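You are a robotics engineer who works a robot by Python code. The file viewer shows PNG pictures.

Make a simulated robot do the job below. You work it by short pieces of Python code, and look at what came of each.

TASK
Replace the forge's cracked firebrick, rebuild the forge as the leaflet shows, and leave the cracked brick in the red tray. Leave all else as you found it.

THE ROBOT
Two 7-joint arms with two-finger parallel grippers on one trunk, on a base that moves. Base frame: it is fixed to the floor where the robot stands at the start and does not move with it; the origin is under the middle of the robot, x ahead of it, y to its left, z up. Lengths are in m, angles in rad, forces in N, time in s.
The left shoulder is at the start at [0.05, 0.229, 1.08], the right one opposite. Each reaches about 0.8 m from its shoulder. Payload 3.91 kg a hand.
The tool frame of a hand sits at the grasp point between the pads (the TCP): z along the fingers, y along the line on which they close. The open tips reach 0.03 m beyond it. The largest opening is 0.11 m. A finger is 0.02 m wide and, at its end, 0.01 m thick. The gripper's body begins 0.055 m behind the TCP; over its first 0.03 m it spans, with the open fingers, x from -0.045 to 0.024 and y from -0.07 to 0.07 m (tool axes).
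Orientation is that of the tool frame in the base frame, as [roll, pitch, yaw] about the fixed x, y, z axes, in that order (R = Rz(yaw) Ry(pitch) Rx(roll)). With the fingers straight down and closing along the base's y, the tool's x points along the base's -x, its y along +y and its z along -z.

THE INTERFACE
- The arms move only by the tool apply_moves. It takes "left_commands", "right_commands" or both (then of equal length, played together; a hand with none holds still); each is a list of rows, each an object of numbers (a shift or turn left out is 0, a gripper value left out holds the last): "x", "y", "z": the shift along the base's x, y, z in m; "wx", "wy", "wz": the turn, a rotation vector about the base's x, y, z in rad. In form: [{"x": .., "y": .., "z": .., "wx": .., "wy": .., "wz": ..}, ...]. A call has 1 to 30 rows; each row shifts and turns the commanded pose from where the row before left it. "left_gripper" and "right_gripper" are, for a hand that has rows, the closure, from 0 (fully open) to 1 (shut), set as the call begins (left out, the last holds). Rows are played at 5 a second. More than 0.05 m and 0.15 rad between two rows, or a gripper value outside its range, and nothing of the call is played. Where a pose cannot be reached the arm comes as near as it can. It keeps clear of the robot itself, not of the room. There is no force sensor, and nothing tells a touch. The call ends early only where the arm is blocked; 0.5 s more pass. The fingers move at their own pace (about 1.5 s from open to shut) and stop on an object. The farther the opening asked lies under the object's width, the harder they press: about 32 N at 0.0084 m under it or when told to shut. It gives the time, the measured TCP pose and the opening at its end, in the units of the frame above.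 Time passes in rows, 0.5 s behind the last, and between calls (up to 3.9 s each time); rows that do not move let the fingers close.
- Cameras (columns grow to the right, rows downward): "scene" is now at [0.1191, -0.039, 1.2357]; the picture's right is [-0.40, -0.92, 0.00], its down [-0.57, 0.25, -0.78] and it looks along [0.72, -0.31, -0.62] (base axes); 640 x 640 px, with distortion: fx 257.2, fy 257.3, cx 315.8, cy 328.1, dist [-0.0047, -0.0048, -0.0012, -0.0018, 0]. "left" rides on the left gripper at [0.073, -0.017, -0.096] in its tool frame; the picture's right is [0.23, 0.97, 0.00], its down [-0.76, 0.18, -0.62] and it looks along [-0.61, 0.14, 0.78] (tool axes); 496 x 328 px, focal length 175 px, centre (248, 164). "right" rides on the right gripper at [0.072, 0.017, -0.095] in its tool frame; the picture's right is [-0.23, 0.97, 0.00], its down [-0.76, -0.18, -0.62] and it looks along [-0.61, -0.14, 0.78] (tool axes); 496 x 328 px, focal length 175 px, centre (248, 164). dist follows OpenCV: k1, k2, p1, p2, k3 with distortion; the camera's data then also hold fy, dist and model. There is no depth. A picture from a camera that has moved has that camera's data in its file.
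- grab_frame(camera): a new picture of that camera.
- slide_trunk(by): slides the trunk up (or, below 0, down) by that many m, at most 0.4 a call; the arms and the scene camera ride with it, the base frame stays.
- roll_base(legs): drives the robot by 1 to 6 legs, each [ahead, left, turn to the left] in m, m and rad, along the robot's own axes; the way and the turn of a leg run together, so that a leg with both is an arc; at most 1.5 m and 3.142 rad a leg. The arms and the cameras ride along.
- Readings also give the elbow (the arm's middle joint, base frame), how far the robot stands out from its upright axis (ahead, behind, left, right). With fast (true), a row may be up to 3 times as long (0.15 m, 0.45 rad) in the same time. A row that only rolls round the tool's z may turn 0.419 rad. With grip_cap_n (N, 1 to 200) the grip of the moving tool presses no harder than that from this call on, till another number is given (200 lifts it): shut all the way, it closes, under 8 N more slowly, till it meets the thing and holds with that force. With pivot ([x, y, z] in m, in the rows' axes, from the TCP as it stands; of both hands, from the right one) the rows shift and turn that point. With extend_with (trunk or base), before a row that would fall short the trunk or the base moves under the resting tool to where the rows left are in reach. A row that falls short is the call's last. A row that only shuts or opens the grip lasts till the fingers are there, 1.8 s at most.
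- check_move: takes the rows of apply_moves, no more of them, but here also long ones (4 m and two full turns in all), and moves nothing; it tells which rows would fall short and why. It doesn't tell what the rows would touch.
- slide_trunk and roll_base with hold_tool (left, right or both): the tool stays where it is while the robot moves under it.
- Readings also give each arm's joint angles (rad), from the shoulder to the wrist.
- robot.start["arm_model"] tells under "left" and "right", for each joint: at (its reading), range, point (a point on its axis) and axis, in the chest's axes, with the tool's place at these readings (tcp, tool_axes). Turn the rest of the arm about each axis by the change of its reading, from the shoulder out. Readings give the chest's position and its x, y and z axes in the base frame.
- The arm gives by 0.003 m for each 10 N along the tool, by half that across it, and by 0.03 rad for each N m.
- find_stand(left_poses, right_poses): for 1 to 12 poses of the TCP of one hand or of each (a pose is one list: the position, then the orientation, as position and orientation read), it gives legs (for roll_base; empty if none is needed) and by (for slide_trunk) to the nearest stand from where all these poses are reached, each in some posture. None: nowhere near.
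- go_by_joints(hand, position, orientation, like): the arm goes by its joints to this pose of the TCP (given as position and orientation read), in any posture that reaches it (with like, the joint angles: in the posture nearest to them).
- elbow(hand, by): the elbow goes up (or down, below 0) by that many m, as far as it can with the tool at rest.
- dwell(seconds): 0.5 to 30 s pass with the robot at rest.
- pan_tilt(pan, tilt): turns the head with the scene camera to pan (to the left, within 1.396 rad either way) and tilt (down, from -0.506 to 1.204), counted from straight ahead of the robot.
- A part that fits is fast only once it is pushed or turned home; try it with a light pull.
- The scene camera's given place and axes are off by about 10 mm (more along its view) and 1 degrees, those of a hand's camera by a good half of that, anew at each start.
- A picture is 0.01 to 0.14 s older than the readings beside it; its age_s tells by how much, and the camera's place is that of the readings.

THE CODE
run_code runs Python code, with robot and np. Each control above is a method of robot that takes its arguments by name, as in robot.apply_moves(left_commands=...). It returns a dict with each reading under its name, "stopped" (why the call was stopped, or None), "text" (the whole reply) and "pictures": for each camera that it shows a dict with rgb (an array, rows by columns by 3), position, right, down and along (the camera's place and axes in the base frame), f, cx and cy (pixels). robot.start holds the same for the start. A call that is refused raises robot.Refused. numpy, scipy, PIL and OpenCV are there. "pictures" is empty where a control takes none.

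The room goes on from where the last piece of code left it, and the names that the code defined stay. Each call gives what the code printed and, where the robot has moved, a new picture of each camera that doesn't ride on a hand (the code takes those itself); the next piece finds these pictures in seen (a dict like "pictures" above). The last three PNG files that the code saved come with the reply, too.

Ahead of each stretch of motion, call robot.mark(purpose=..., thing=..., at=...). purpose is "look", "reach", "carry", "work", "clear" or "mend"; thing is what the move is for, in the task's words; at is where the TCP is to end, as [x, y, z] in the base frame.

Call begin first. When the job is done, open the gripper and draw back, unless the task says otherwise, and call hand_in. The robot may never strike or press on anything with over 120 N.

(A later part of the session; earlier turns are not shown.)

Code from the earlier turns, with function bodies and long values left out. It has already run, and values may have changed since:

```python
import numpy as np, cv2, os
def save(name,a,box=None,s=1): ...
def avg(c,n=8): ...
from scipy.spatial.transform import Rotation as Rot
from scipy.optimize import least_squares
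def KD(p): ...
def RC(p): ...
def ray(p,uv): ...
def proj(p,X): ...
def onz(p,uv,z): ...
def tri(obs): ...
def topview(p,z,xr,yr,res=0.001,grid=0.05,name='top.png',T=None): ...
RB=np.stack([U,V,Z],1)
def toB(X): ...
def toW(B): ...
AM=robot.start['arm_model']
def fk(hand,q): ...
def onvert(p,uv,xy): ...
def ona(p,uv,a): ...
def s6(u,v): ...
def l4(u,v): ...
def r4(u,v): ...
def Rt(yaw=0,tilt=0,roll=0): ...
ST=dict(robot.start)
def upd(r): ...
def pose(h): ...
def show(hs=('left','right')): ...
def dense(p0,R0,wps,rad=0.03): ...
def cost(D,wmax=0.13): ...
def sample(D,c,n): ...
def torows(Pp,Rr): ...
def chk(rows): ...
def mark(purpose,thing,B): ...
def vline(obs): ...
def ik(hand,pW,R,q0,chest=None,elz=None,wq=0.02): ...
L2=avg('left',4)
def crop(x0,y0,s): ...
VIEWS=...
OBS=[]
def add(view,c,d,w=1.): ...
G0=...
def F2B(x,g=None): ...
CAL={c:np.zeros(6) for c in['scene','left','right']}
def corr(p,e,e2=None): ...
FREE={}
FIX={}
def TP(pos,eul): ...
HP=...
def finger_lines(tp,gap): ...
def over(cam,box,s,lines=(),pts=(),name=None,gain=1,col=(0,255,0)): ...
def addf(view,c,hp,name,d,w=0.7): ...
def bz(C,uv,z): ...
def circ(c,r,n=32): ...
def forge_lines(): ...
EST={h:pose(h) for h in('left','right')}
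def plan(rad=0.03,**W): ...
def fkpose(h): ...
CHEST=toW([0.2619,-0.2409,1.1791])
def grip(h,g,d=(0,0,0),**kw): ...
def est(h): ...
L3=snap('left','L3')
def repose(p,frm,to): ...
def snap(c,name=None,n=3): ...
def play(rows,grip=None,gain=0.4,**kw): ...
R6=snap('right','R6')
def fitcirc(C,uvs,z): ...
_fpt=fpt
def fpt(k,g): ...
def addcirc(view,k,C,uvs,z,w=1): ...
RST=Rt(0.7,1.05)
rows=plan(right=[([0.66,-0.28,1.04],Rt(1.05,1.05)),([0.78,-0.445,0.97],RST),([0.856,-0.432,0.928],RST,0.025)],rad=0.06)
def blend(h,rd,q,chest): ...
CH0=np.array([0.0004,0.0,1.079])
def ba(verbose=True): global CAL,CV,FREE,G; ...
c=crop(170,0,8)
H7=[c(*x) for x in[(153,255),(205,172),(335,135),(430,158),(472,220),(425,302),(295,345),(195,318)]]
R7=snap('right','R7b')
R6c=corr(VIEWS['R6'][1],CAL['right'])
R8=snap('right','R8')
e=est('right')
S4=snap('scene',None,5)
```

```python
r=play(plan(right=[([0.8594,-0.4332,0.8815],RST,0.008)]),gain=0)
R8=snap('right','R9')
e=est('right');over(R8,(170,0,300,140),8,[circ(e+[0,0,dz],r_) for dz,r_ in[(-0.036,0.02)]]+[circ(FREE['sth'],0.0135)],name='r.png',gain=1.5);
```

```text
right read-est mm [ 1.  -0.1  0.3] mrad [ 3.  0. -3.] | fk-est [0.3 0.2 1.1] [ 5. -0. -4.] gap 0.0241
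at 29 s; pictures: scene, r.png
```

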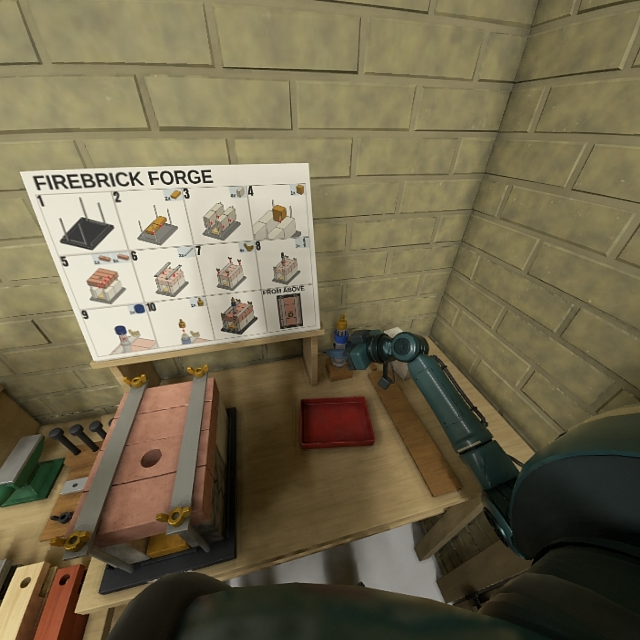

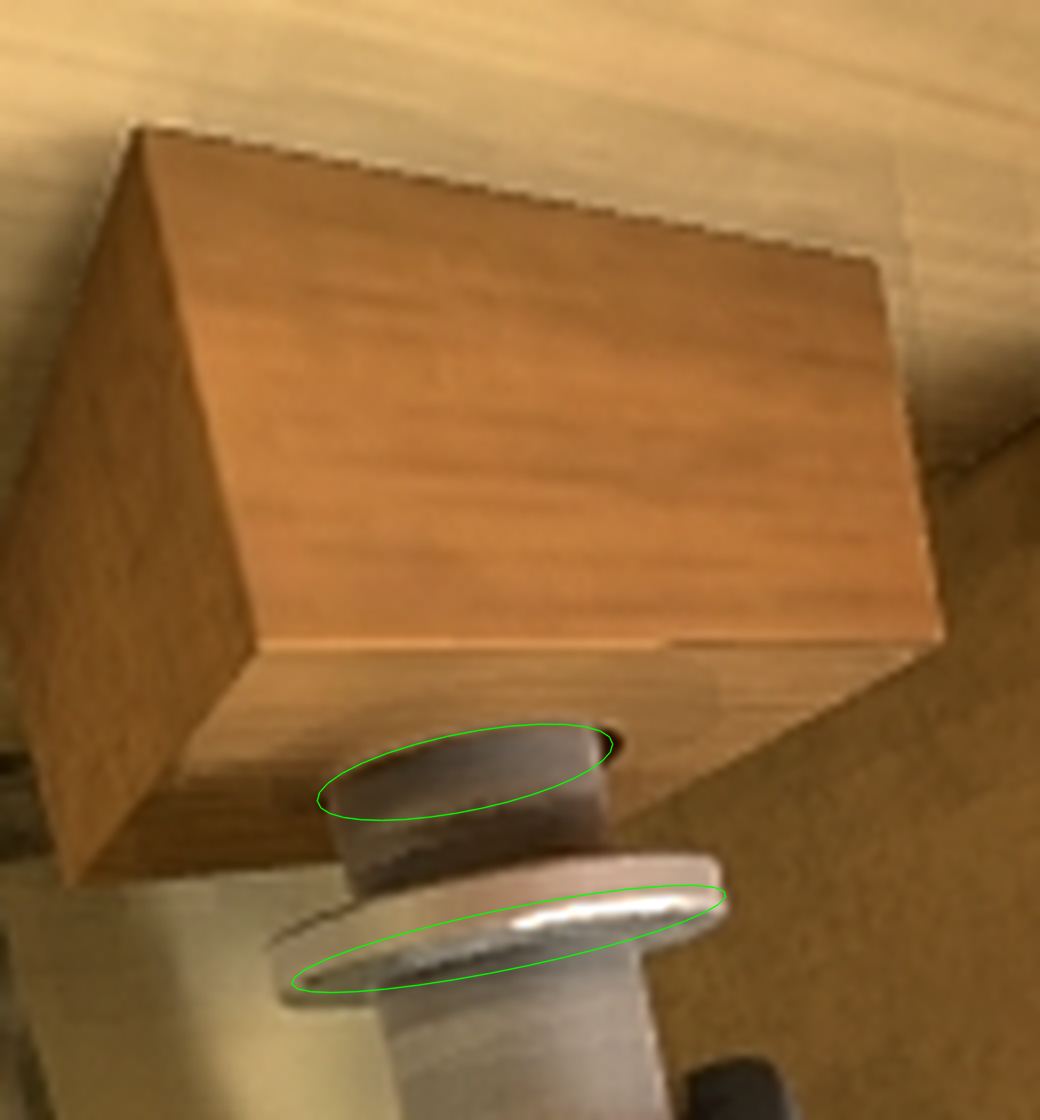

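```python
r=play(plan(right=[([0.8592,-0.4331,0.8783],RST,0.005)]),gain=0)
BURP=(est('right'),EST['right'][1]);R9=snap('right','R9')
zs=RB.T@RST.as_matrix()[:,2]
WAITR=np.array([0.66,-0.50,1.0])
mark('clear','burner',WAITR)
r=grip('right',0.055);R10=snap('right','R10')
rows=plan(right=[(est('right')-0.07*zs,None,0.025),(WAITR,Rt(0.9,0.6))]);print(chk(rows))
r=play(rows);show(['right'])
save('r.png',np.hstack([over(R9,(170,0,300,200),4,gain=1.5),over(R10,(170,0,300,200),4,gain=1.5)]))
```

```text
right read-est mm [0.8 0.7 0.4] mrad [ 3.  0. -3.] | fk-est [0.3 0.2 1.5] [ 4. -1. -4.] gap 0.0241
  right read-est mm [0.9 0.8 0.4] mrad [ 3.  0. -3.] | fk-est [ 0.3 -0.1  0.7] [ 3.  0. -4.] gap 0.0555
every row is in reach
  right read-est mm [ 1.5  5.7 -0.1] mrad [ 13. -14.  -4.] | fk-est [ 4.7  1.2 -3.1] [ 18. -14.  -9.] gap 0.0555
!! clock: 32.6
left_position: [0.5661, 0.054, 1.0991]
left_orientation: [-3.137, 0.0, 2.968]
left_finger_gap: 0.0596
left_joint angles: [1.852, 1.335, -1.492, 2.107, -1.326, 1.838, -2.508]
left_elbow: [0.3553, 0.2431, 1.2078]
right_position: [0.5671, -0.6002, 0.9999]
right_orientation: [-3.138, 0.619, -2.416]
right_finger_gap: 0.0555
right_joint angles: [-0.162, 0.827, 0.494, 2.332, 1.333, -1.632, -0.288]
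right_elbow: [0.2528, -0.7449, 0.978]
right joints allow a turn about the tool's z of: [3.316, -2.793]
trunk travel left (down, up): [-0.397, 0.106]
robot x, y, heading: [0.2131, -0.2831, -0.002]
stands out: [0.398, 0.295, 0.594, 0.53]
chest position: [0.2149, -0.2757, 1.1801]
chest axes: [[1.0, 0.0008, 0.0014], [-0.0008, 1.0, -0.0049], [-0.0014, 0.0049, 1.0]]
head pan, tilt: [-0.41, 0.668]
stopped in row 9 (right hand): the arm was blocked; the commanded pose is now the measured one
right B [ 0.6615 -0.4943  0.9999] z [ 0.365  0.451 -0.814] yaw 0.896 gap 0.0555 elbB [ 0.377 -0.691  0.978] q [-0.162, 0.827, 0.494, 2.332, 1.333, -1.632, -0.288]
t 32.6 stopped stopped in row 9 (right hand): the arm was blocked; the commanded pose is now the measured one chest [ 0.2589 -0.2349  1.1801]
at 33 s; pictures: scene, r.png
```

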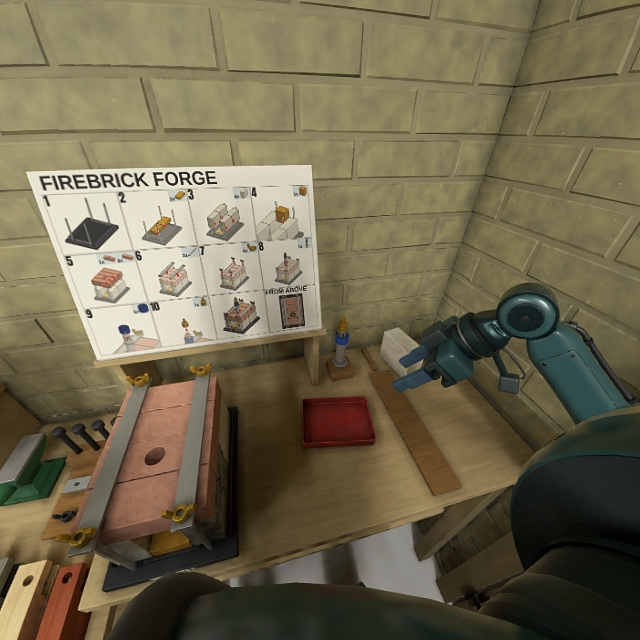

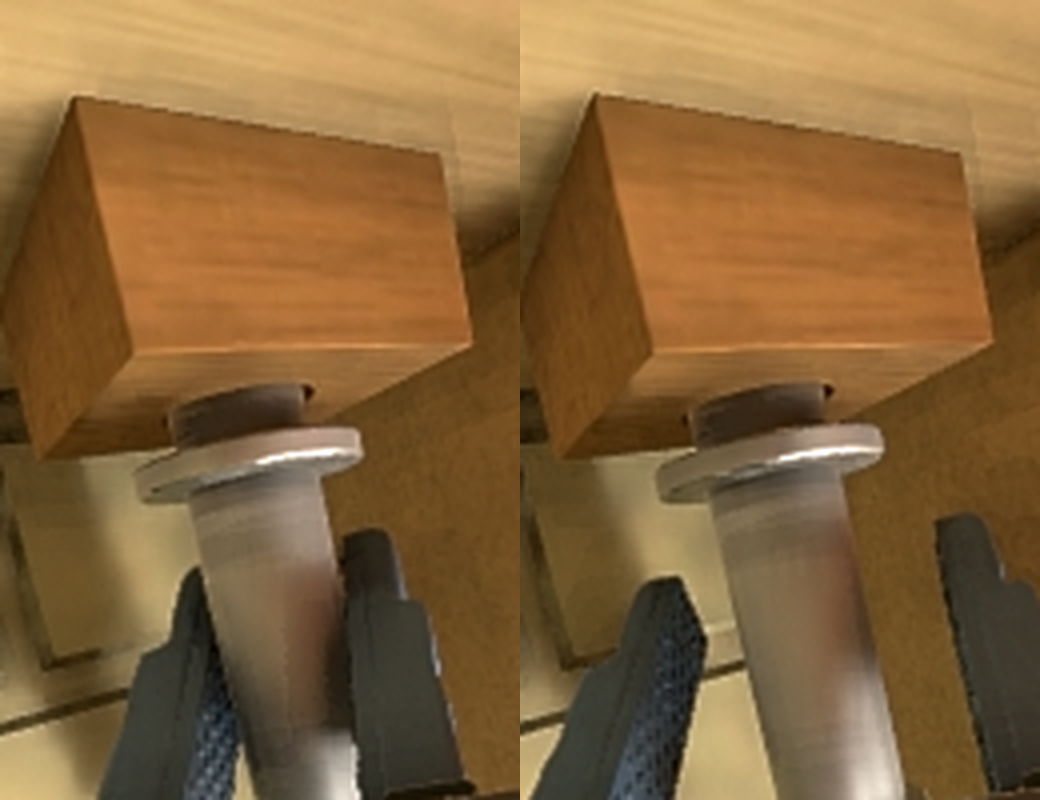

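```python
def simq(h,q,rows,chest=None,W=None):
    chest=CHEST if chest is None else chest
    q=np.array(q,float);p,Rm,_,_=fk(h,q);R=Rot.from_matrix(Rm);rg=np.array(AM[h]['range']);out=[]
    for w in rows:
        for s in range(4):
            p=p+np.array([w.get(x,0) for x in'xyz'])/4;R=Rot.from_rotvec(np.array([w.get(x,0) for x in('wx','wy','wz')])/4)*R
            for it in range(2):
                pc,Rc,pts,ax=fk(h,q);J=np.vstack([np.cross(ax,pc-pts).T,ax.T])
                e=np.r_[p-pc,(R*Rot.from_matrix(Rc).inv()).as_rotvec()]
                Wi=np.ones(7)
                for tr in range(3):
                    dq=Wi*(J.T@np.linalg.solve((J*Wi)@J.T+1e-7*np.eye(6),e))
                    hit=((q+dq<rg[:,0]+0.02)&(dq<0)|(q+dq>rg[:,1]-0.02)&(dq>0))&(Wi>0)
                    if not hit.any(): break
                    Wi[hit]=0
                q=q+np.clip(dq,-.2,.2)
        out.append((q.copy(),toB(fk(h,q)[2][3]+chest)))
    return out
o=simq('right',[0.218,0.473,0.077,1.768,0.991,-1.065,-0.529],[dict(z=-0.05)]+rows['right']);print('check',o[-1])
rows=plan(right=[([0.68,-0.41,1.0],Rt(0.5,0.6),0.03)])
for q,el in simq('right',ST['right_joint angles'],rows['right']): print(el.round(3))
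mark('mend','right elbow off the door frame',[0.68,-0.41,1.0])
r=play(rows);show();print(ST['chest axes'],ST['robot x, y, heading'])
```

```text
check (array([-0.1914,  0.8578,  0.52  ,  2.3535,  1.3653, -1.6372, -0.2748]), array([ 0.3718, -0.6989,  0.9841]))
[ 0.38  -0.691  0.976]
[ 0.396 -0.689  0.977]
[ 0.42  -0.682  0.976]
[ 0.447 -0.668  0.971]
[ 0.457 -0.66   0.968]
  right read-est mm [-10.8 -74.8 -11.6] mrad [ 26. -24. 332.] | fk-est [ -8.9 -74.  -10. ] [ 26. -25. 332.] gap 0.0555
!! clock: 34.4
left_position: [0.5671, 0.0487, 1.099]
left_orientation: [-3.141, -0.003, 2.968]
left_finger_gap: 0.0596
left_joint angles: [1.852, 1.335, -1.492, 2.107, -1.325, 1.84, -2.506]
left_elbow: [0.3534, 0.2454, 1.2041]
right_position: [0.5763, -0.5922, 0.9884]
right_orientation: [3.135, 0.635, -2.485]
right_finger_gap: 0.0555
right_joint angles: [-0.103, 0.757, 0.419, 2.353, 1.227, -1.651, -0.223]
right_elbow: [0.2604, -0.732, 0.9569]
right joints allow a turn about the tool's z of: [3.316, -2.793]
trunk travel left (down, up): [-0.399, 0.104]
robot x, y, heading: [0.2179, -0.2819, -0.002]
stands out: [0.405, 0.295, 0.589, 0.519]
chest position: [0.2161, -0.2822, 1.1785]
chest axes: [[1.0, -0.0003, -0.0002], [0.0003, 1.0, 0.0004], [0.0002, -0.0004, 1.0]]
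head pan, tilt: [-0.41, 0.668]
stopped in row 3 (right hand): the arm was blocked; the commanded pose is now the measured one
left B [0.5504 0.145  1.099 ] z [-0.003 -0.001 -1.   ] yaw -0.002 gap 0.0596 elbB [0.306 0.302 1.204] q [1.852, 1.335, -1.492, 2.107, -1.325, 1.84, -2.506]
right B [ 0.6692 -0.4848  0.9884] z [ 0.396  0.442 -0.805] yaw 0.833 gap 0.0555 elbB [ 0.382 -0.677  0.957] q [-0.103, 0.757, 0.419, 2.353, 1.227, -1.651, -0.223]
t 34.4 stopped stopped in row 3 (right hand): the arm was blocked; the commanded pose is now the measured one chest [ 0.2612 -0.241   1.1785]
[[1.0, -0.0003, -0.0002], [0.0003, 1.0, 0.0004], [0.0002, -0.0004, 1.0]] [0.2179, -0.2819, -0.002]
at 34 s; pictures: scene
```

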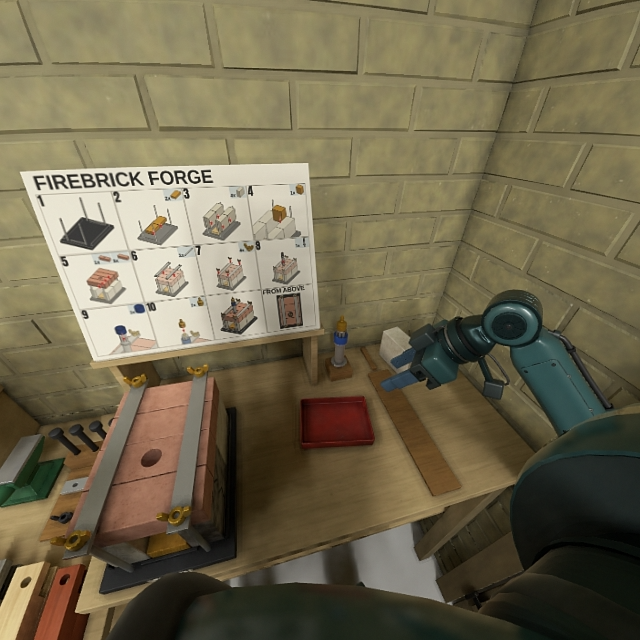

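```python
r=upd(robot.elbow(hand='right',by=-0.05));show(['right']);print(ST['stands out'],ST['chest axes'],ST['robot x, y, heading'],ST['chest position'])
CHS=[np.array(ST['chest position']),np.array([0.2161,-0.2822,1.1785])]
for h in('left','right'): print(h,toB(pose(h)[0]),toB(fkpose(h)[0]))
print(toB(EST['left'][0]))
L4=corr(avg('left',3),CAL['left'])
def shift(a,b,box):
    A=cv2.cvtColor(a['rgb'],cv2.COLOR_RGB2GRAY)[box[1]:box[3],box[0]:box[2]].astype(np.float32);B=cv2.cvtColor(b['rgb'],cv2.COLOR_RGB2GRAY)[box[1]:box[3],box[0]:box[2]].astype(np.float32)
    M=np.eye(2,3,dtype=np.float32);cc,M=cv2.findTransformECC(A,B,M,cv2.MOTION_TRANSLATION,(3,100,1e-6),None,3);return M[:,2].round(2),round(cc,3)
for box in[(90,30,170,90),(210,95,270,180),(220,0,400,90)]: print(shift(L2,L4,box))
```

```text
right B [ 0.6703 -0.4834  0.9913] z [ 0.396  0.442 -0.805] yaw 0.833 gap 0.0555 elbB [ 0.406 -0.606  0.912] q [0.047, 0.503, 0.463, 2.353, 1.093, -1.922, -0.34]
t 35.5 stopped None chest [ 0.2608 -0.2407  1.178 ]
[0.404, 0.295, 0.589, 0.454] [[1.0, -0.0005, 0.0001], [0.0005, 1.0, 0.0001], [-0.0001, -0.0001, 1.0]] [0.2177, -0.2818, -0.002] [0.2158, -0.2818, 1.178]
left [0.5503 0.1452 1.099 ] [0.5512 0.1451 1.1007]
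right [ 0.6703 -0.4834  0.9913] [ 0.6709 -0.485   0.9906]
[0.5511 0.1451 1.1   ]
(array([-0.25, -0.01], dtype=float32), 0.993)
(array([ 0.09, -0.13], dtype=float32), 0.993)
(array([-0.01, -0.56], dtype=float32), 0.998)
at 36 s; pictures: scene
```

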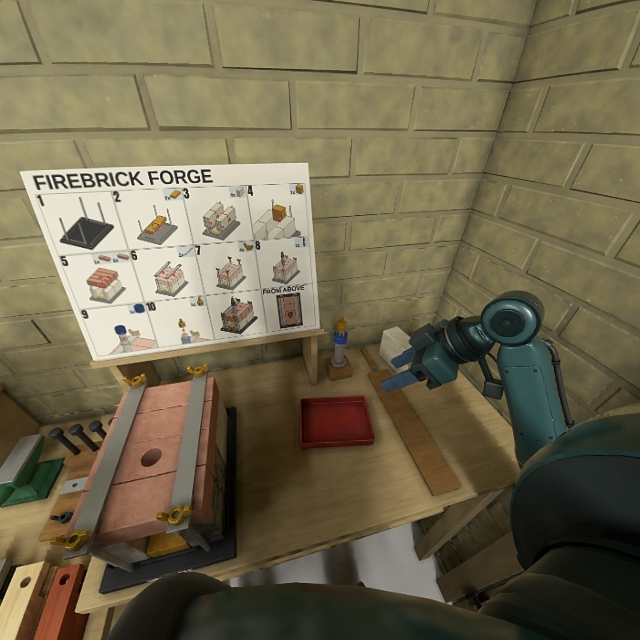

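```python
CHEST=np.array([0.2163,-0.2821,1.1787])
for h in('left','right'):
    pm,Rm=pose(h);pf,Rf=fkpose(h);EST[h]=(0.4*pm+0.6*pf,Rot.from_rotvec(0.5*(Rf*Rm.inv()).as_rotvec())*Rm)
def elb(rows):
    for h,rs in rows.items():
        o=simq(h,ST[h+'_joint angles'],rs);E=np.array([x[1] for x in o])
        print(h,'n',len(rs),'elbow b min %.3f z min %.3f'%(E[:,1].min(),E[:,2].min()),'end',E[-1].round(3),'q',o[-1][0].round(2))
        if h=='right' and E[:,1].min()<-0.655: raise Exception('elbow too near the wall')
def go(grip=None,rad=0.03,gain=0.4,check=True,kw={},**W):
    rows=plan(rad=rad,**W)
    if check:
        elb(rows);t=chk(rows)
        if 'every row' not in t: raise Exception(t)
    r=play(rows,grip=grip,gain=gain,**kw)
    if r['stopped']: raise Exception('stopped')
    return r
NUT={k:fpt('n'+k,G)[:2] for k in('FL','FR','BL','BR')};print(NUT)
R90=Rt(np.pi/2+G['psi'])
mark('reach','front left wing nut',[*NUT['FL'],0.987])
go(left=[([*NUT['FL'],1.017],R90)],grip=dict(left=0.04));show(['left'])
C=snap('left','L5')
def nutlines(xy,z0=None):
    z0=G['zr']+G['bt'] if z0 is None else z0
    return [circ([*xy,z0+0.013],0.0045),circ([*xy,z0],0.01)]
over(C,(170,40,330,200),7,nutlines(NUT['FL'])+finger_lines(*HP['L5']),name='l.png',gain=1.3);
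```

```text
{'FL': array([ 0.5322, -0.01  ]), 'FR': array([ 0.5328, -0.1188]), 'BL': array([ 0.7745, -0.0086]), 'BR': array([ 0.7751, -0.1173])}
left n 14 elbow b min 0.267 z min 1.206 end [0.415 0.267 1.212] q [ 1.76  0.97 -1.65  2.39 -1.45  1.55 -0.33]
  left read-est mm [ 0.2 -0.7 -1. ] mrad [2. 1. 2.] | fk-est [-0.6 -0.3 -1.4] [ 1. -0.  4.] gap 0.0399
left B [ 0.5324 -0.0107  1.016 ] z [-0.001  0.002 -1.   ] yaw 1.579 gap 0.0399 elbB [0.414 0.267 1.214] q [1.742, 0.972, -1.642, 2.389, -1.454, 1.55, -0.321]
t 38.8 stopped None chest [ 0.2611 -0.2408  1.1791]
at 39 s; pictures: scene, l.png
```

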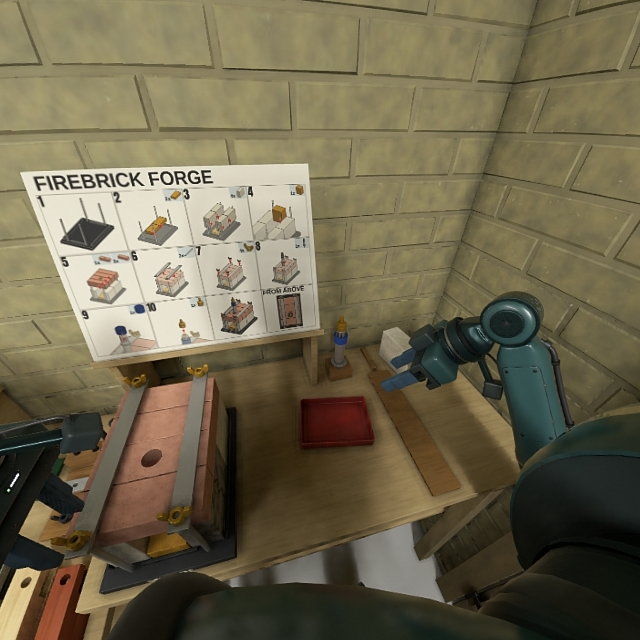

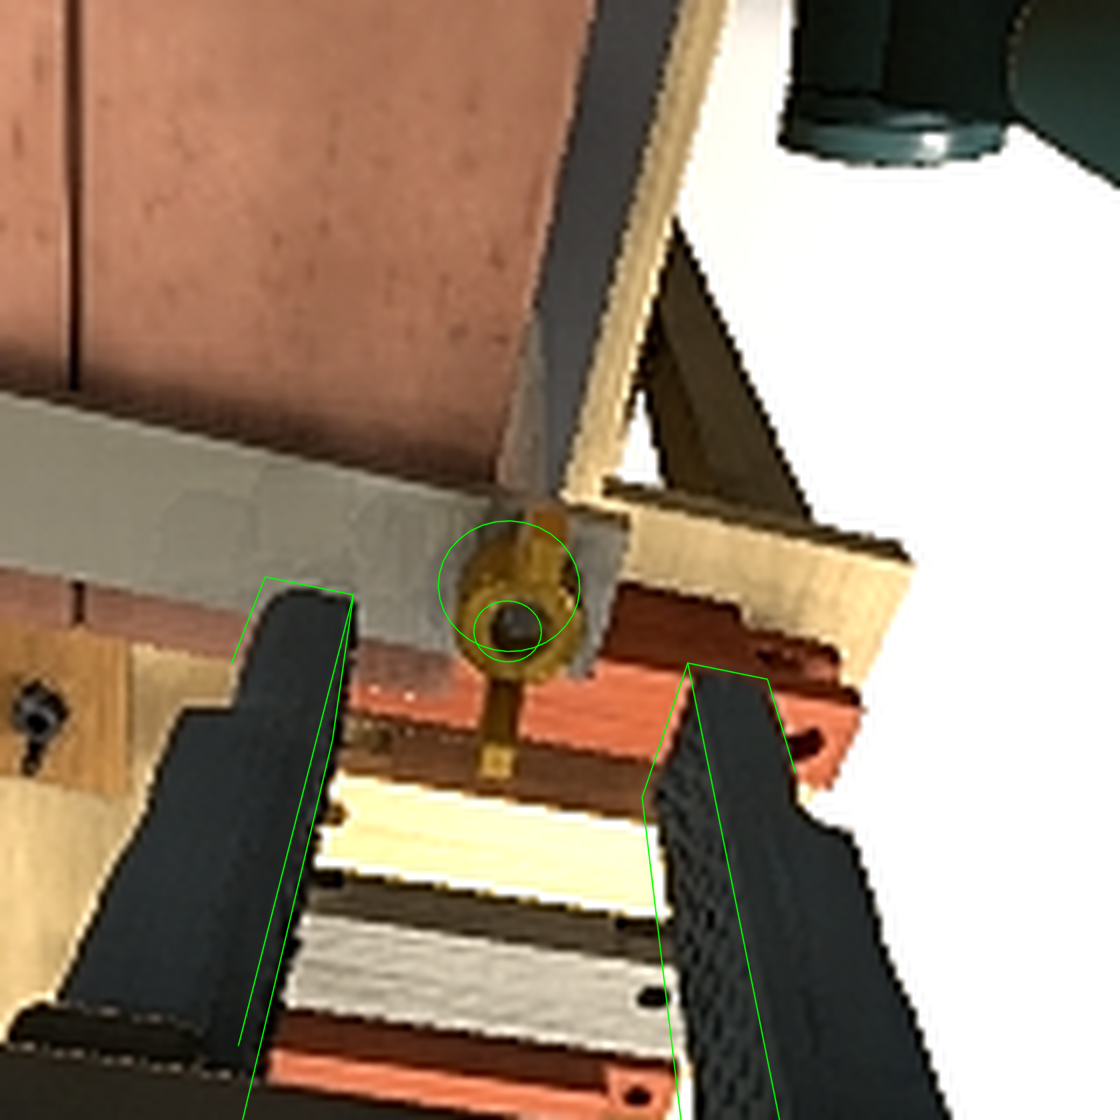

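```python
X=bz(C,crop(170,40,7)(518,626),0.9685);print(X)
PICK={};PIC={}
go(left=[([X[0],X[1],0.9878],R90,0.012)],check=False)
a=snap('left')
grip('left',0,gain=0.3);PICK['FL']=(est('left'),EST['left'][1]);b=PIC['FL0']=snap('left','L6');print(PICK['FL'][0])
mark('work','front left wing nut',est('left')+[0,0,0.005])
go(left=[(est('left')+[0,0,0.005],None,0.003)],check=False,gain=0);c_=PIC['FL5']=snap('left')
save('l.png',np.hstack([over(x,(215,95,285,185),7,gain=1.5) for x in(a,b,c_)]))
```

```text
[ 0.5311 -0.0113  0.9685]
  left read-est mm [ 0.1 -0.5  0.7] mrad [2. 1. 2.] | fk-est [ 0.2 -0.3 -0.2] [1. 0. 2.] gap 0.0399
  left read-est mm [ 0.2 -0.3  0.7] mrad [0. 0. 1.] | fk-est [ 0.1 -0.1 -0.3] [0. 0. 1.] gap 0.017
[ 0.5312 -0.0116  0.9878]
  left read-est mm [ 0.2 -0.3 -4.3] mrad [0. 0. 1.] | fk-est [-0.7  0.2 -4.8] [ 1. -0.  2.] gap 0.0169
at 42 s; pictures: scene, l.png
```

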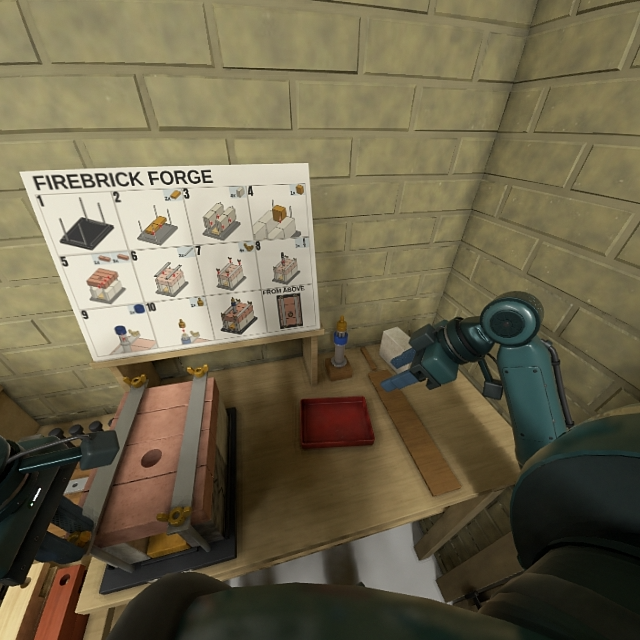

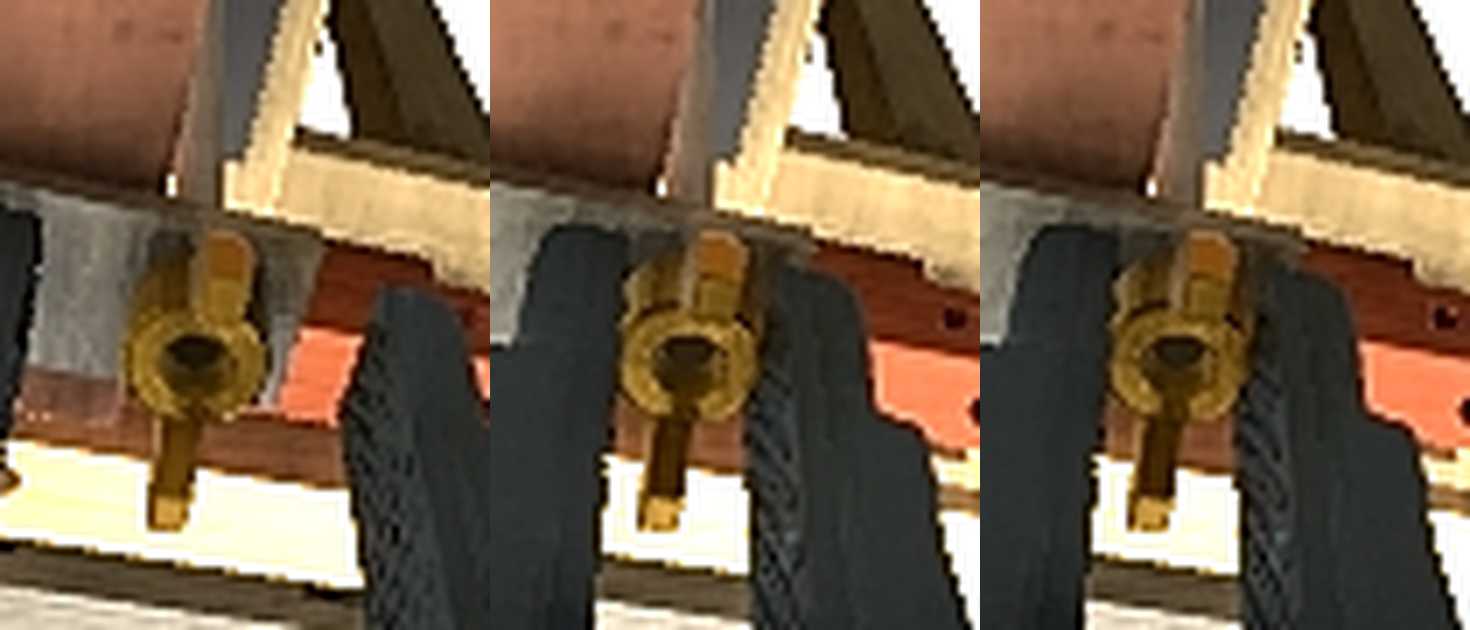

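```python
P0=PICK['FL'][0]
mark('work','front left wing nut',P0+[0,0,0.002])
go(left=[(P0+[0,0,0.002],Rt(np.pi/2+0.6),0.003)],check=False,gain=0);show(['left']);a=snap('left')
save('l.png',np.hstack([over(x,(195,75,305,205),6,gain=1.3) for x in(PIC['FL0'],a)]))
```

```text
left read-est mm [ 0.4 -0.1 -1.1] mrad [-3. -0. -4.] | fk-est [-0.1 -0.1 -1.1] [-5. -3. -4.] gap 0.0169
left B [ 0.5315 -0.0117  0.9887] z [ 0.    -0.003 -1.   ] yaw 2.167 gap 0.0169 elbB [0.418 0.264 1.199] q [1.688, 0.972, -1.696, 2.398, -1.548, 1.497, 0.274]
t 43.3 stopped None chest [ 0.2619 -0.2416  1.1794]
at 43 s; pictures: scene, l.png
```

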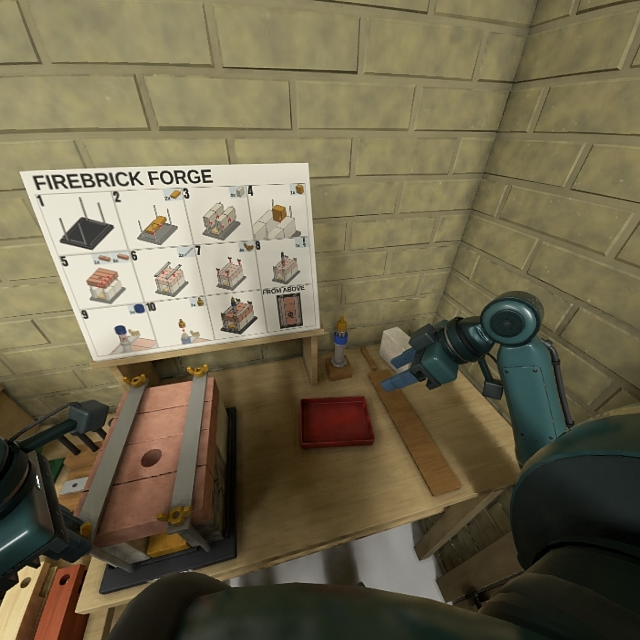

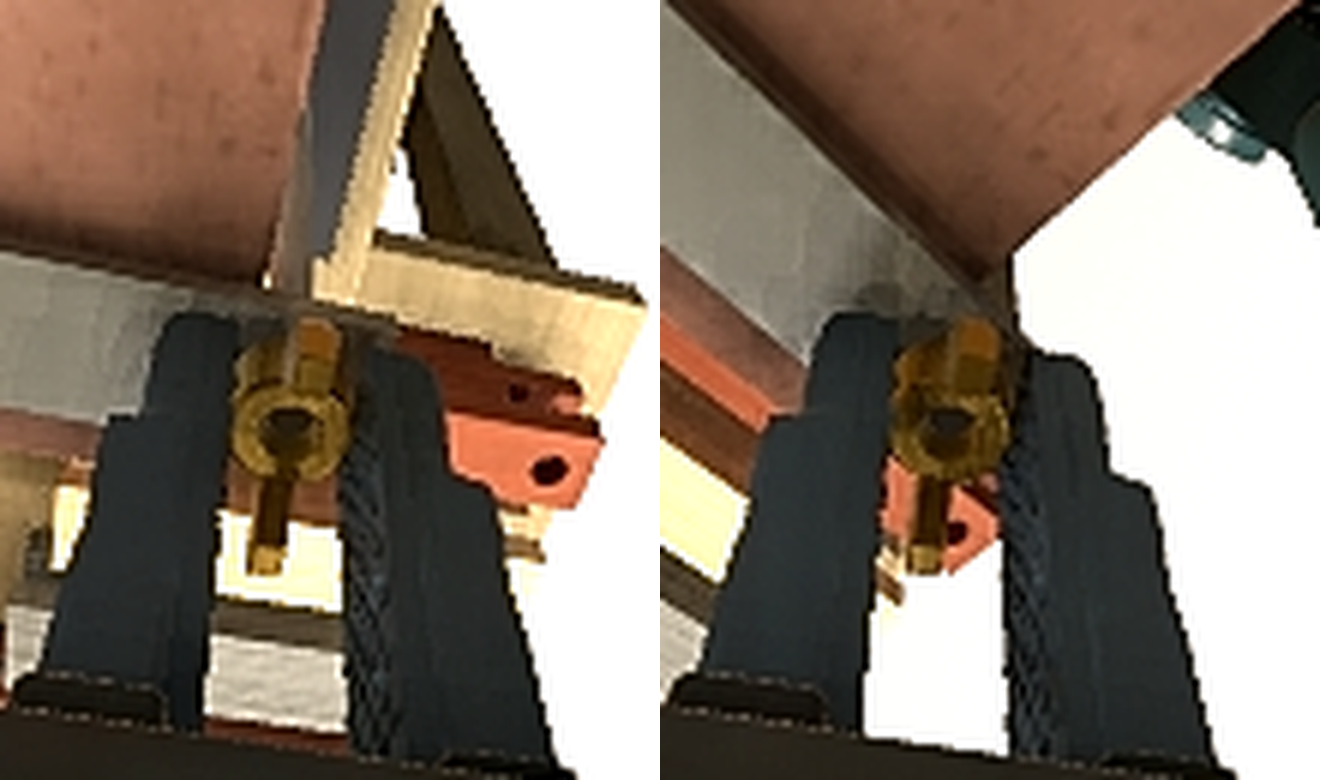

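```python
go(left=[(P0+[0,0,0.004],Rt(np.pi/2+1.7),0.003)],check=False,gain=0);show(['left']);a=snap('left')
save('l.png',np.hstack([over(x,(195,75,305,205),6,gain=1.3) for x in(PIC['FL0'],a)]))
```

```text
left read-est mm [ 0.3  0.2 -2.9] mrad [-1. -4. -5.] | fk-est [-0.2 -0.1 -5.2] [-2. -6. -2.] gap 0.0169
left B [ 0.5315 -0.0114  0.9889] z [ 0.004 -0.001 -1.   ] yaw -3.018 gap 0.0169 elbB [0.419 0.271 1.201] q [1.679, 0.97, -1.695, 2.4, -1.56, 1.499, 1.381]
t 45.5 stopped None chest [ 0.2618 -0.2402  1.1814]
at 46 s; pictures: scene, l.png
```

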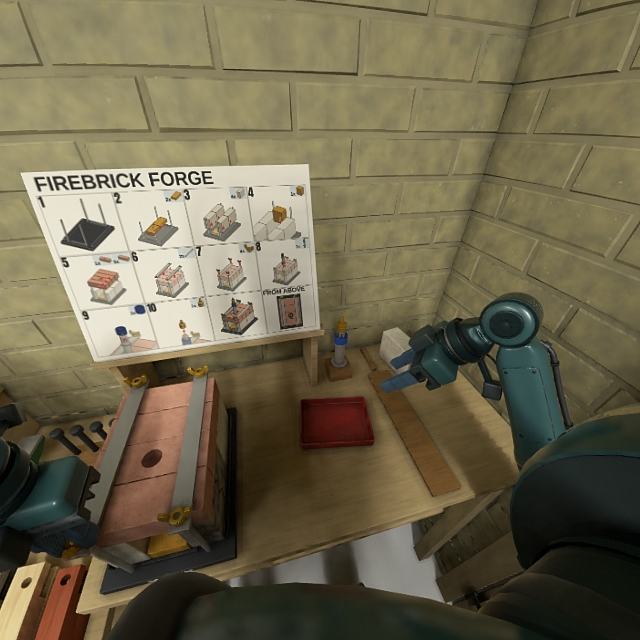

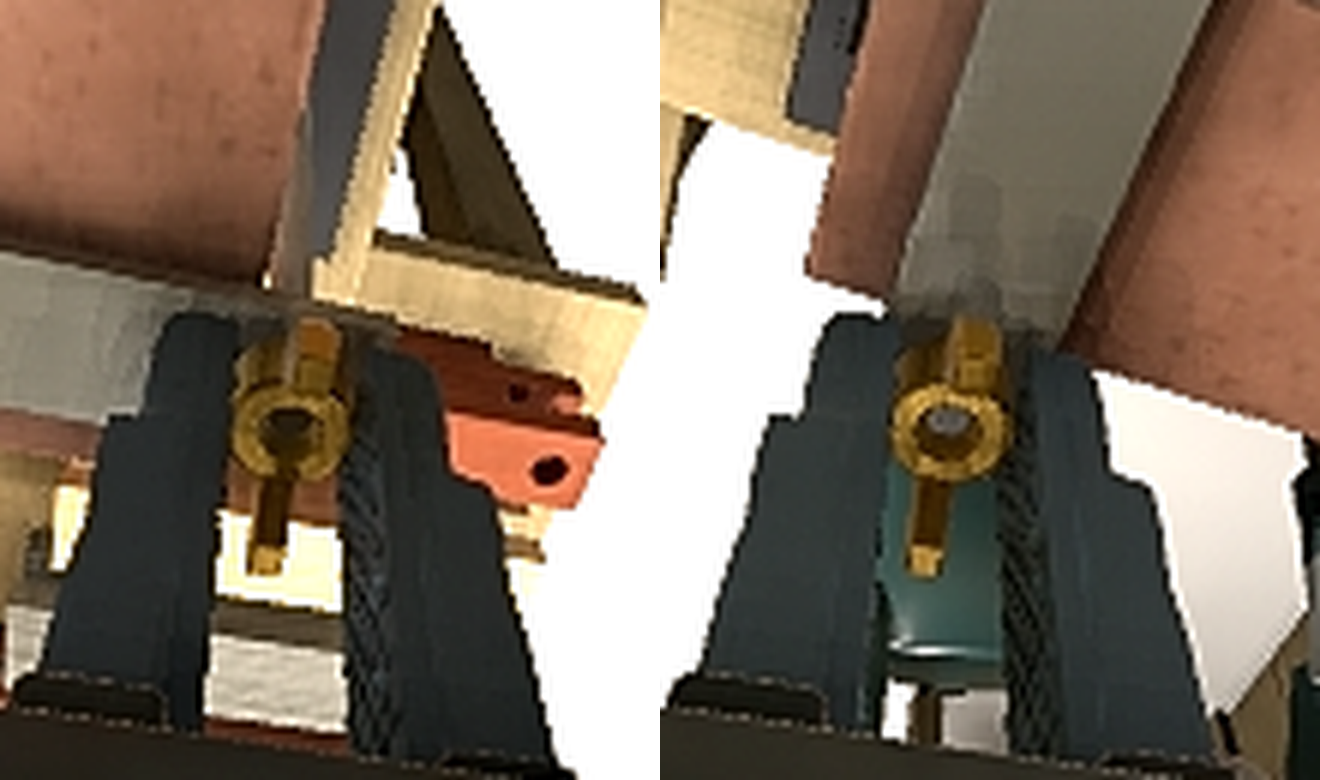

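```python
def fkpose(h):
    p,Rm,_,_=fk(h,np.array(ST[h+'_joint angles']));c=CHEST.copy()
    c[2]=0.5*ST['chest position'][2]+0.5*(0.7794-ST['trunk travel left (down, up)'][0]+0.0)*0.5+0.25*(1.2826-ST['trunk travel left (down, up)'][1])
    return p+c,Rot.from_matrix(Rm)
print(ST['trunk travel left (down, up)'],toB(fkpose('left')[0]))
PA=a
go(left=[(P0+[0,0,0.004],Rt(np.pi/2+3.14),0.003)],check=False,gain=0);show(['left']);a=snap('left');print(ST['trunk travel left (down, up)'])
save('l.png',np.hstack([over(x,(225,115,265,165),12,gain=1.5) for x in(PIC['FL0'],PA,a)]))
save('l2.png',np.vstack([over(x,(0,0,496,230),2.5,forge_lines(),gain=1.2) for x in(PA,a)]))
```

```text
[-0.399, 0.104] [ 0.531  -0.0117  0.9879]
  left read-est mm [ 1.3  1.3 -3. ] mrad [ 3. -2. -5.] | fk-est [-0.2 -0.  -3.3] [ 3. -3. -6.] gap 0.0169
left B [ 0.5325 -0.0102  0.9888] z [ 0.002  0.003 -1.   ] yaw -1.578 gap 0.0169 elbB [0.418 0.268 1.203] q [1.696, 0.965, -1.709, 2.398, -1.552, 1.497, 2.819]
t 48.4 stopped None chest [ 0.2624 -0.241   1.1807]
[-0.399, 0.104]
at 48 s; pictures: scene, l.png, l2.png
```

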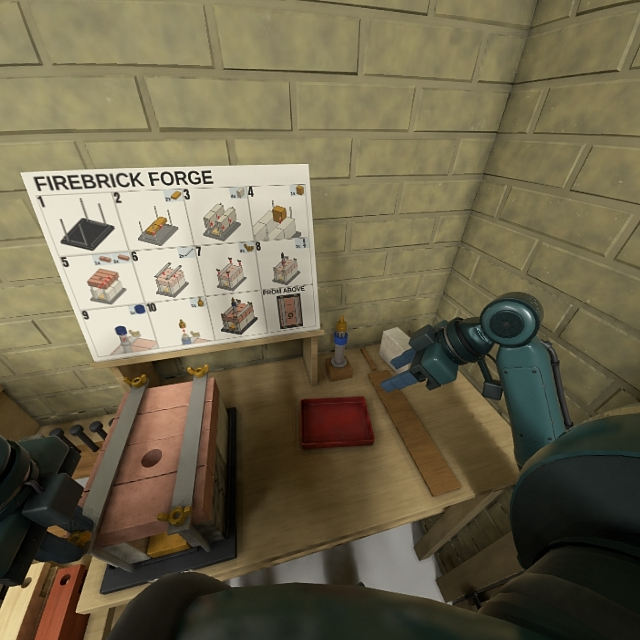

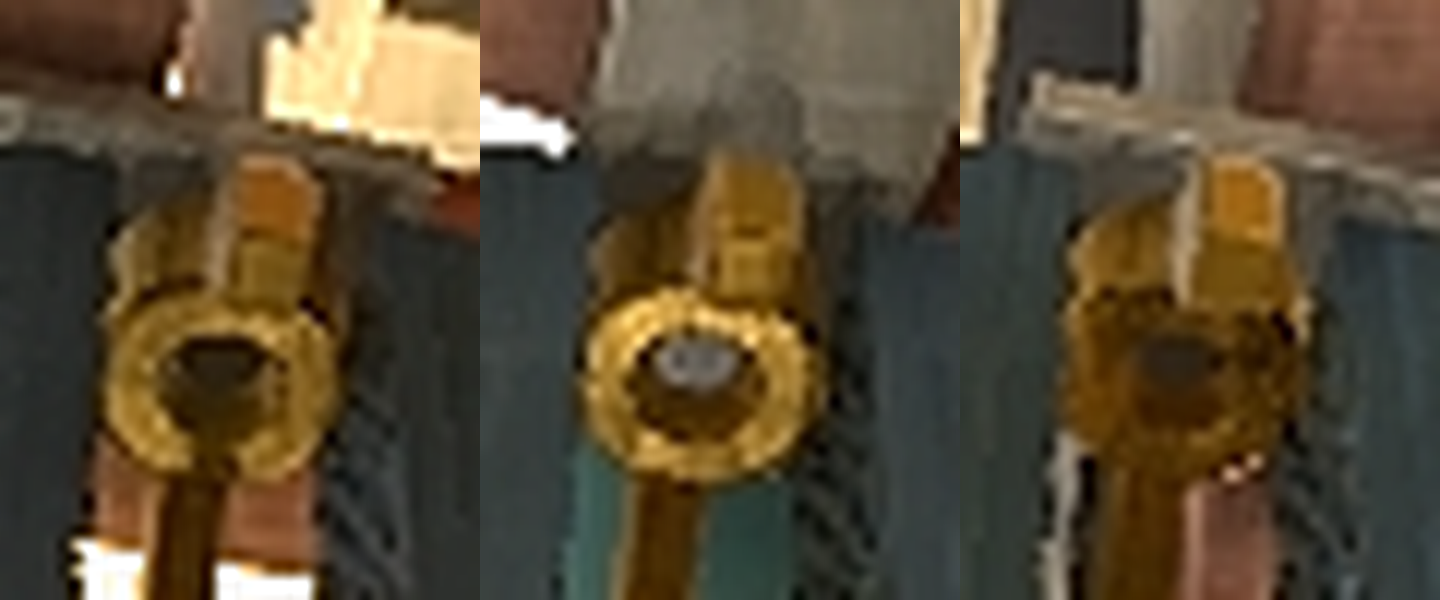

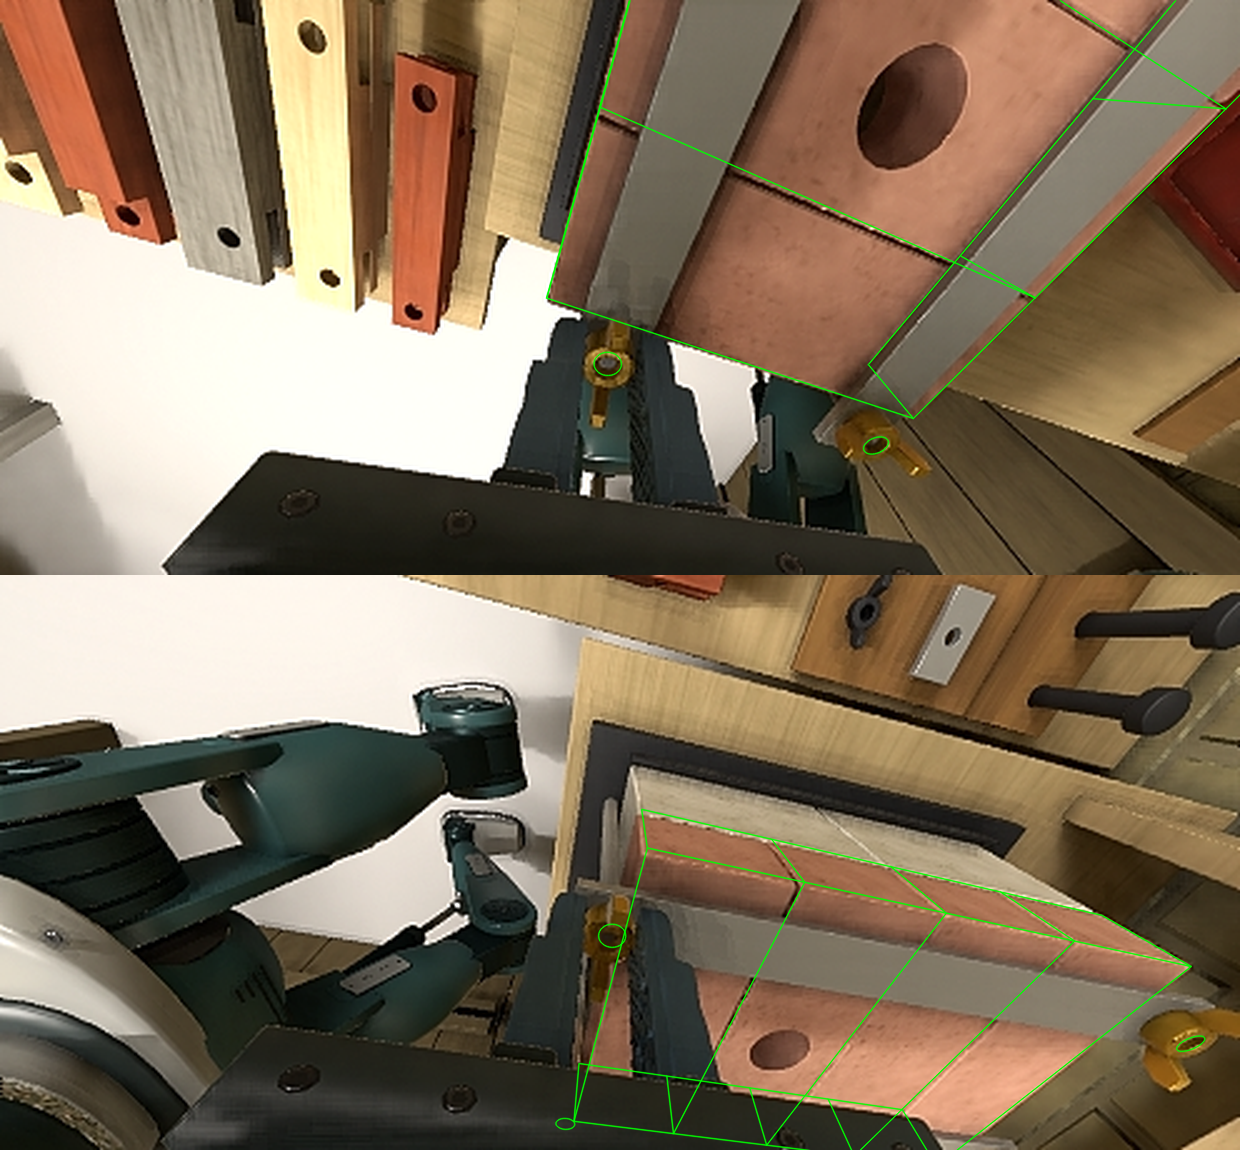

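```python
PB=a
go(left=[(P0+[0,0,0.009],None,0.003)],check=False,gain=0);show(['left']);a=snap('left')
save('l.png',np.hstack([over(x,(225,115,265,165),12,gain=1.5) for x in(PB,a)]))
print(shift(PB,a,(300,90,440,190)),shift(PB,a,(235,130,252,170)))
```

```text
left read-est mm [ 0.5  0.6 -5. ] mrad [ 3. -0. -7.] | fk-est [-0.2 -0.1 -5.9] [ 5.  0. -4.] gap 0.017
left B [ 0.5316 -0.011   0.9918] z [ 0.     0.003 -1.   ] yaw -1.580 gap 0.017 elbB [0.421 0.27  1.202] q [1.7, 0.963, -1.703, 2.396, -1.541, 1.504, 2.82]
t 49.5 stopped None chest [ 0.2626 -0.2405  1.1806]
(array([-0.8 , -0.68], dtype=float32), 0.992) (array([ 0.1 , -1.58], dtype=float32), 0.952)
at 50 s; pictures: scene, l.png
```

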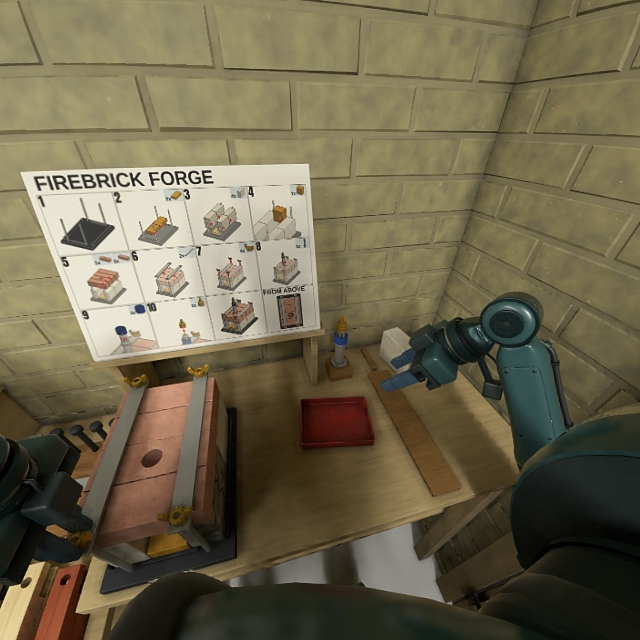

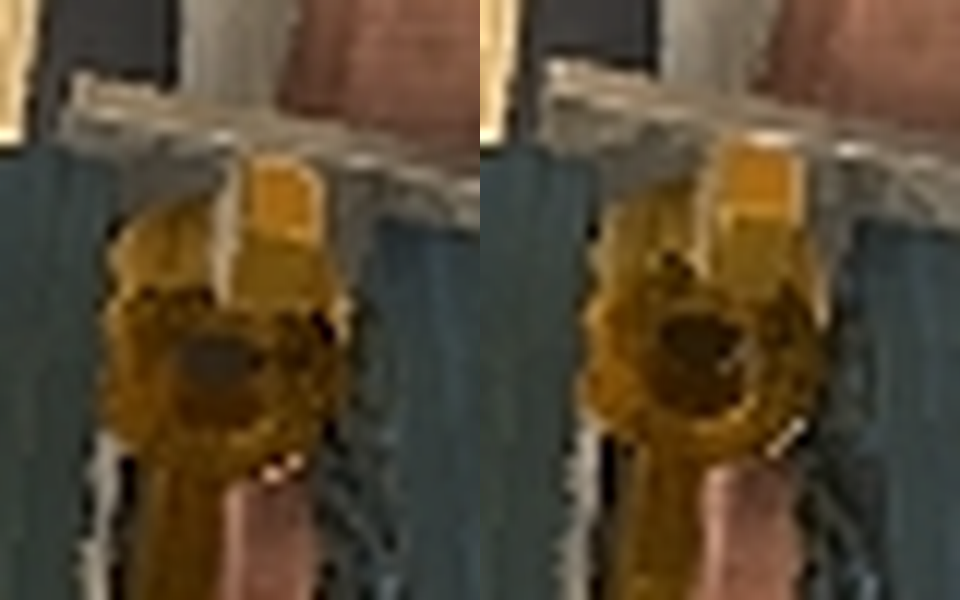

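```python
def roll_rows(ang,dz=0,step=0.40):
    n=int(np.ceil(abs(ang)/step));return [dict(wz=float(ang/n),z=float(dz/n)) for i in range(n)]
mark('work','front left wing nut',P0)
play(dict(left=[dict(z=-0.003),dict(z=-0.002)]),gain=0)
grip('left',0.048,gain=0)
try: play(dict(left=roll_rows(-3.14,-0.004)),gain=0.3)
except robot.Refused as e:
    print(e);play(dict(left=[dict(z=-0.004)]+roll_rows(-3.14)),gain=0.3)
grip('left',0,gain=0.3);show(['left']);a=snap('left')
save('l.png',np.hstack([over(x,(215,95,285,185),9,gain=1.5) for x in(PIC['FL0'],a)]))
print('roof',shift(PIC['FL0'],a,(120,40,235,125)),'nut',shift(PIC['FL0'],a,(236,130,253,170)))
```

```text
left read-est mm [ 0.4  0.6 -0. ] mrad [ 3. -0. -7.] | fk-est [-0.  -0.1 -1. ] [ 5. -0. -5.] gap 0.0169
  left read-est mm [-0.7 -0.1  1. ] mrad [ 3. -2. -7.] | fk-est [ 0.3 -0.4 -0.1] [ 4. -2. -5.] gap 0.0477
  left read-est mm [-1.3  0.4 -0. ] mrad [-1. -3. -6.] | fk-est [-0.3  0.   0. ] [-1. -2. -4.] gap 0.0477
  left read-est mm [-0.7  0.4 -0.1] mrad [ 0.  0. -4.] | fk-est [-0.1  0.  -0.2] [-1. -2. -3.] gap 0.0168
left B [ 0.5303 -0.0111  0.9877] z [ 0.001 -0.    -1.   ] yaw 1.566 gap 0.0168 elbB [0.417 0.268 1.197] q [1.688, 0.969, -1.702, 2.398, -1.553, 1.497, -0.323]
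t 53.9 stopped None chest [ 0.2606 -0.2393  1.1795]
roof (array([-0.69,  1.11], dtype=float32), 0.992) nut (array([-0.12,  0.2 ], dtype=float32), 0.98)
at 54 s; pictures: scene, l.png
```

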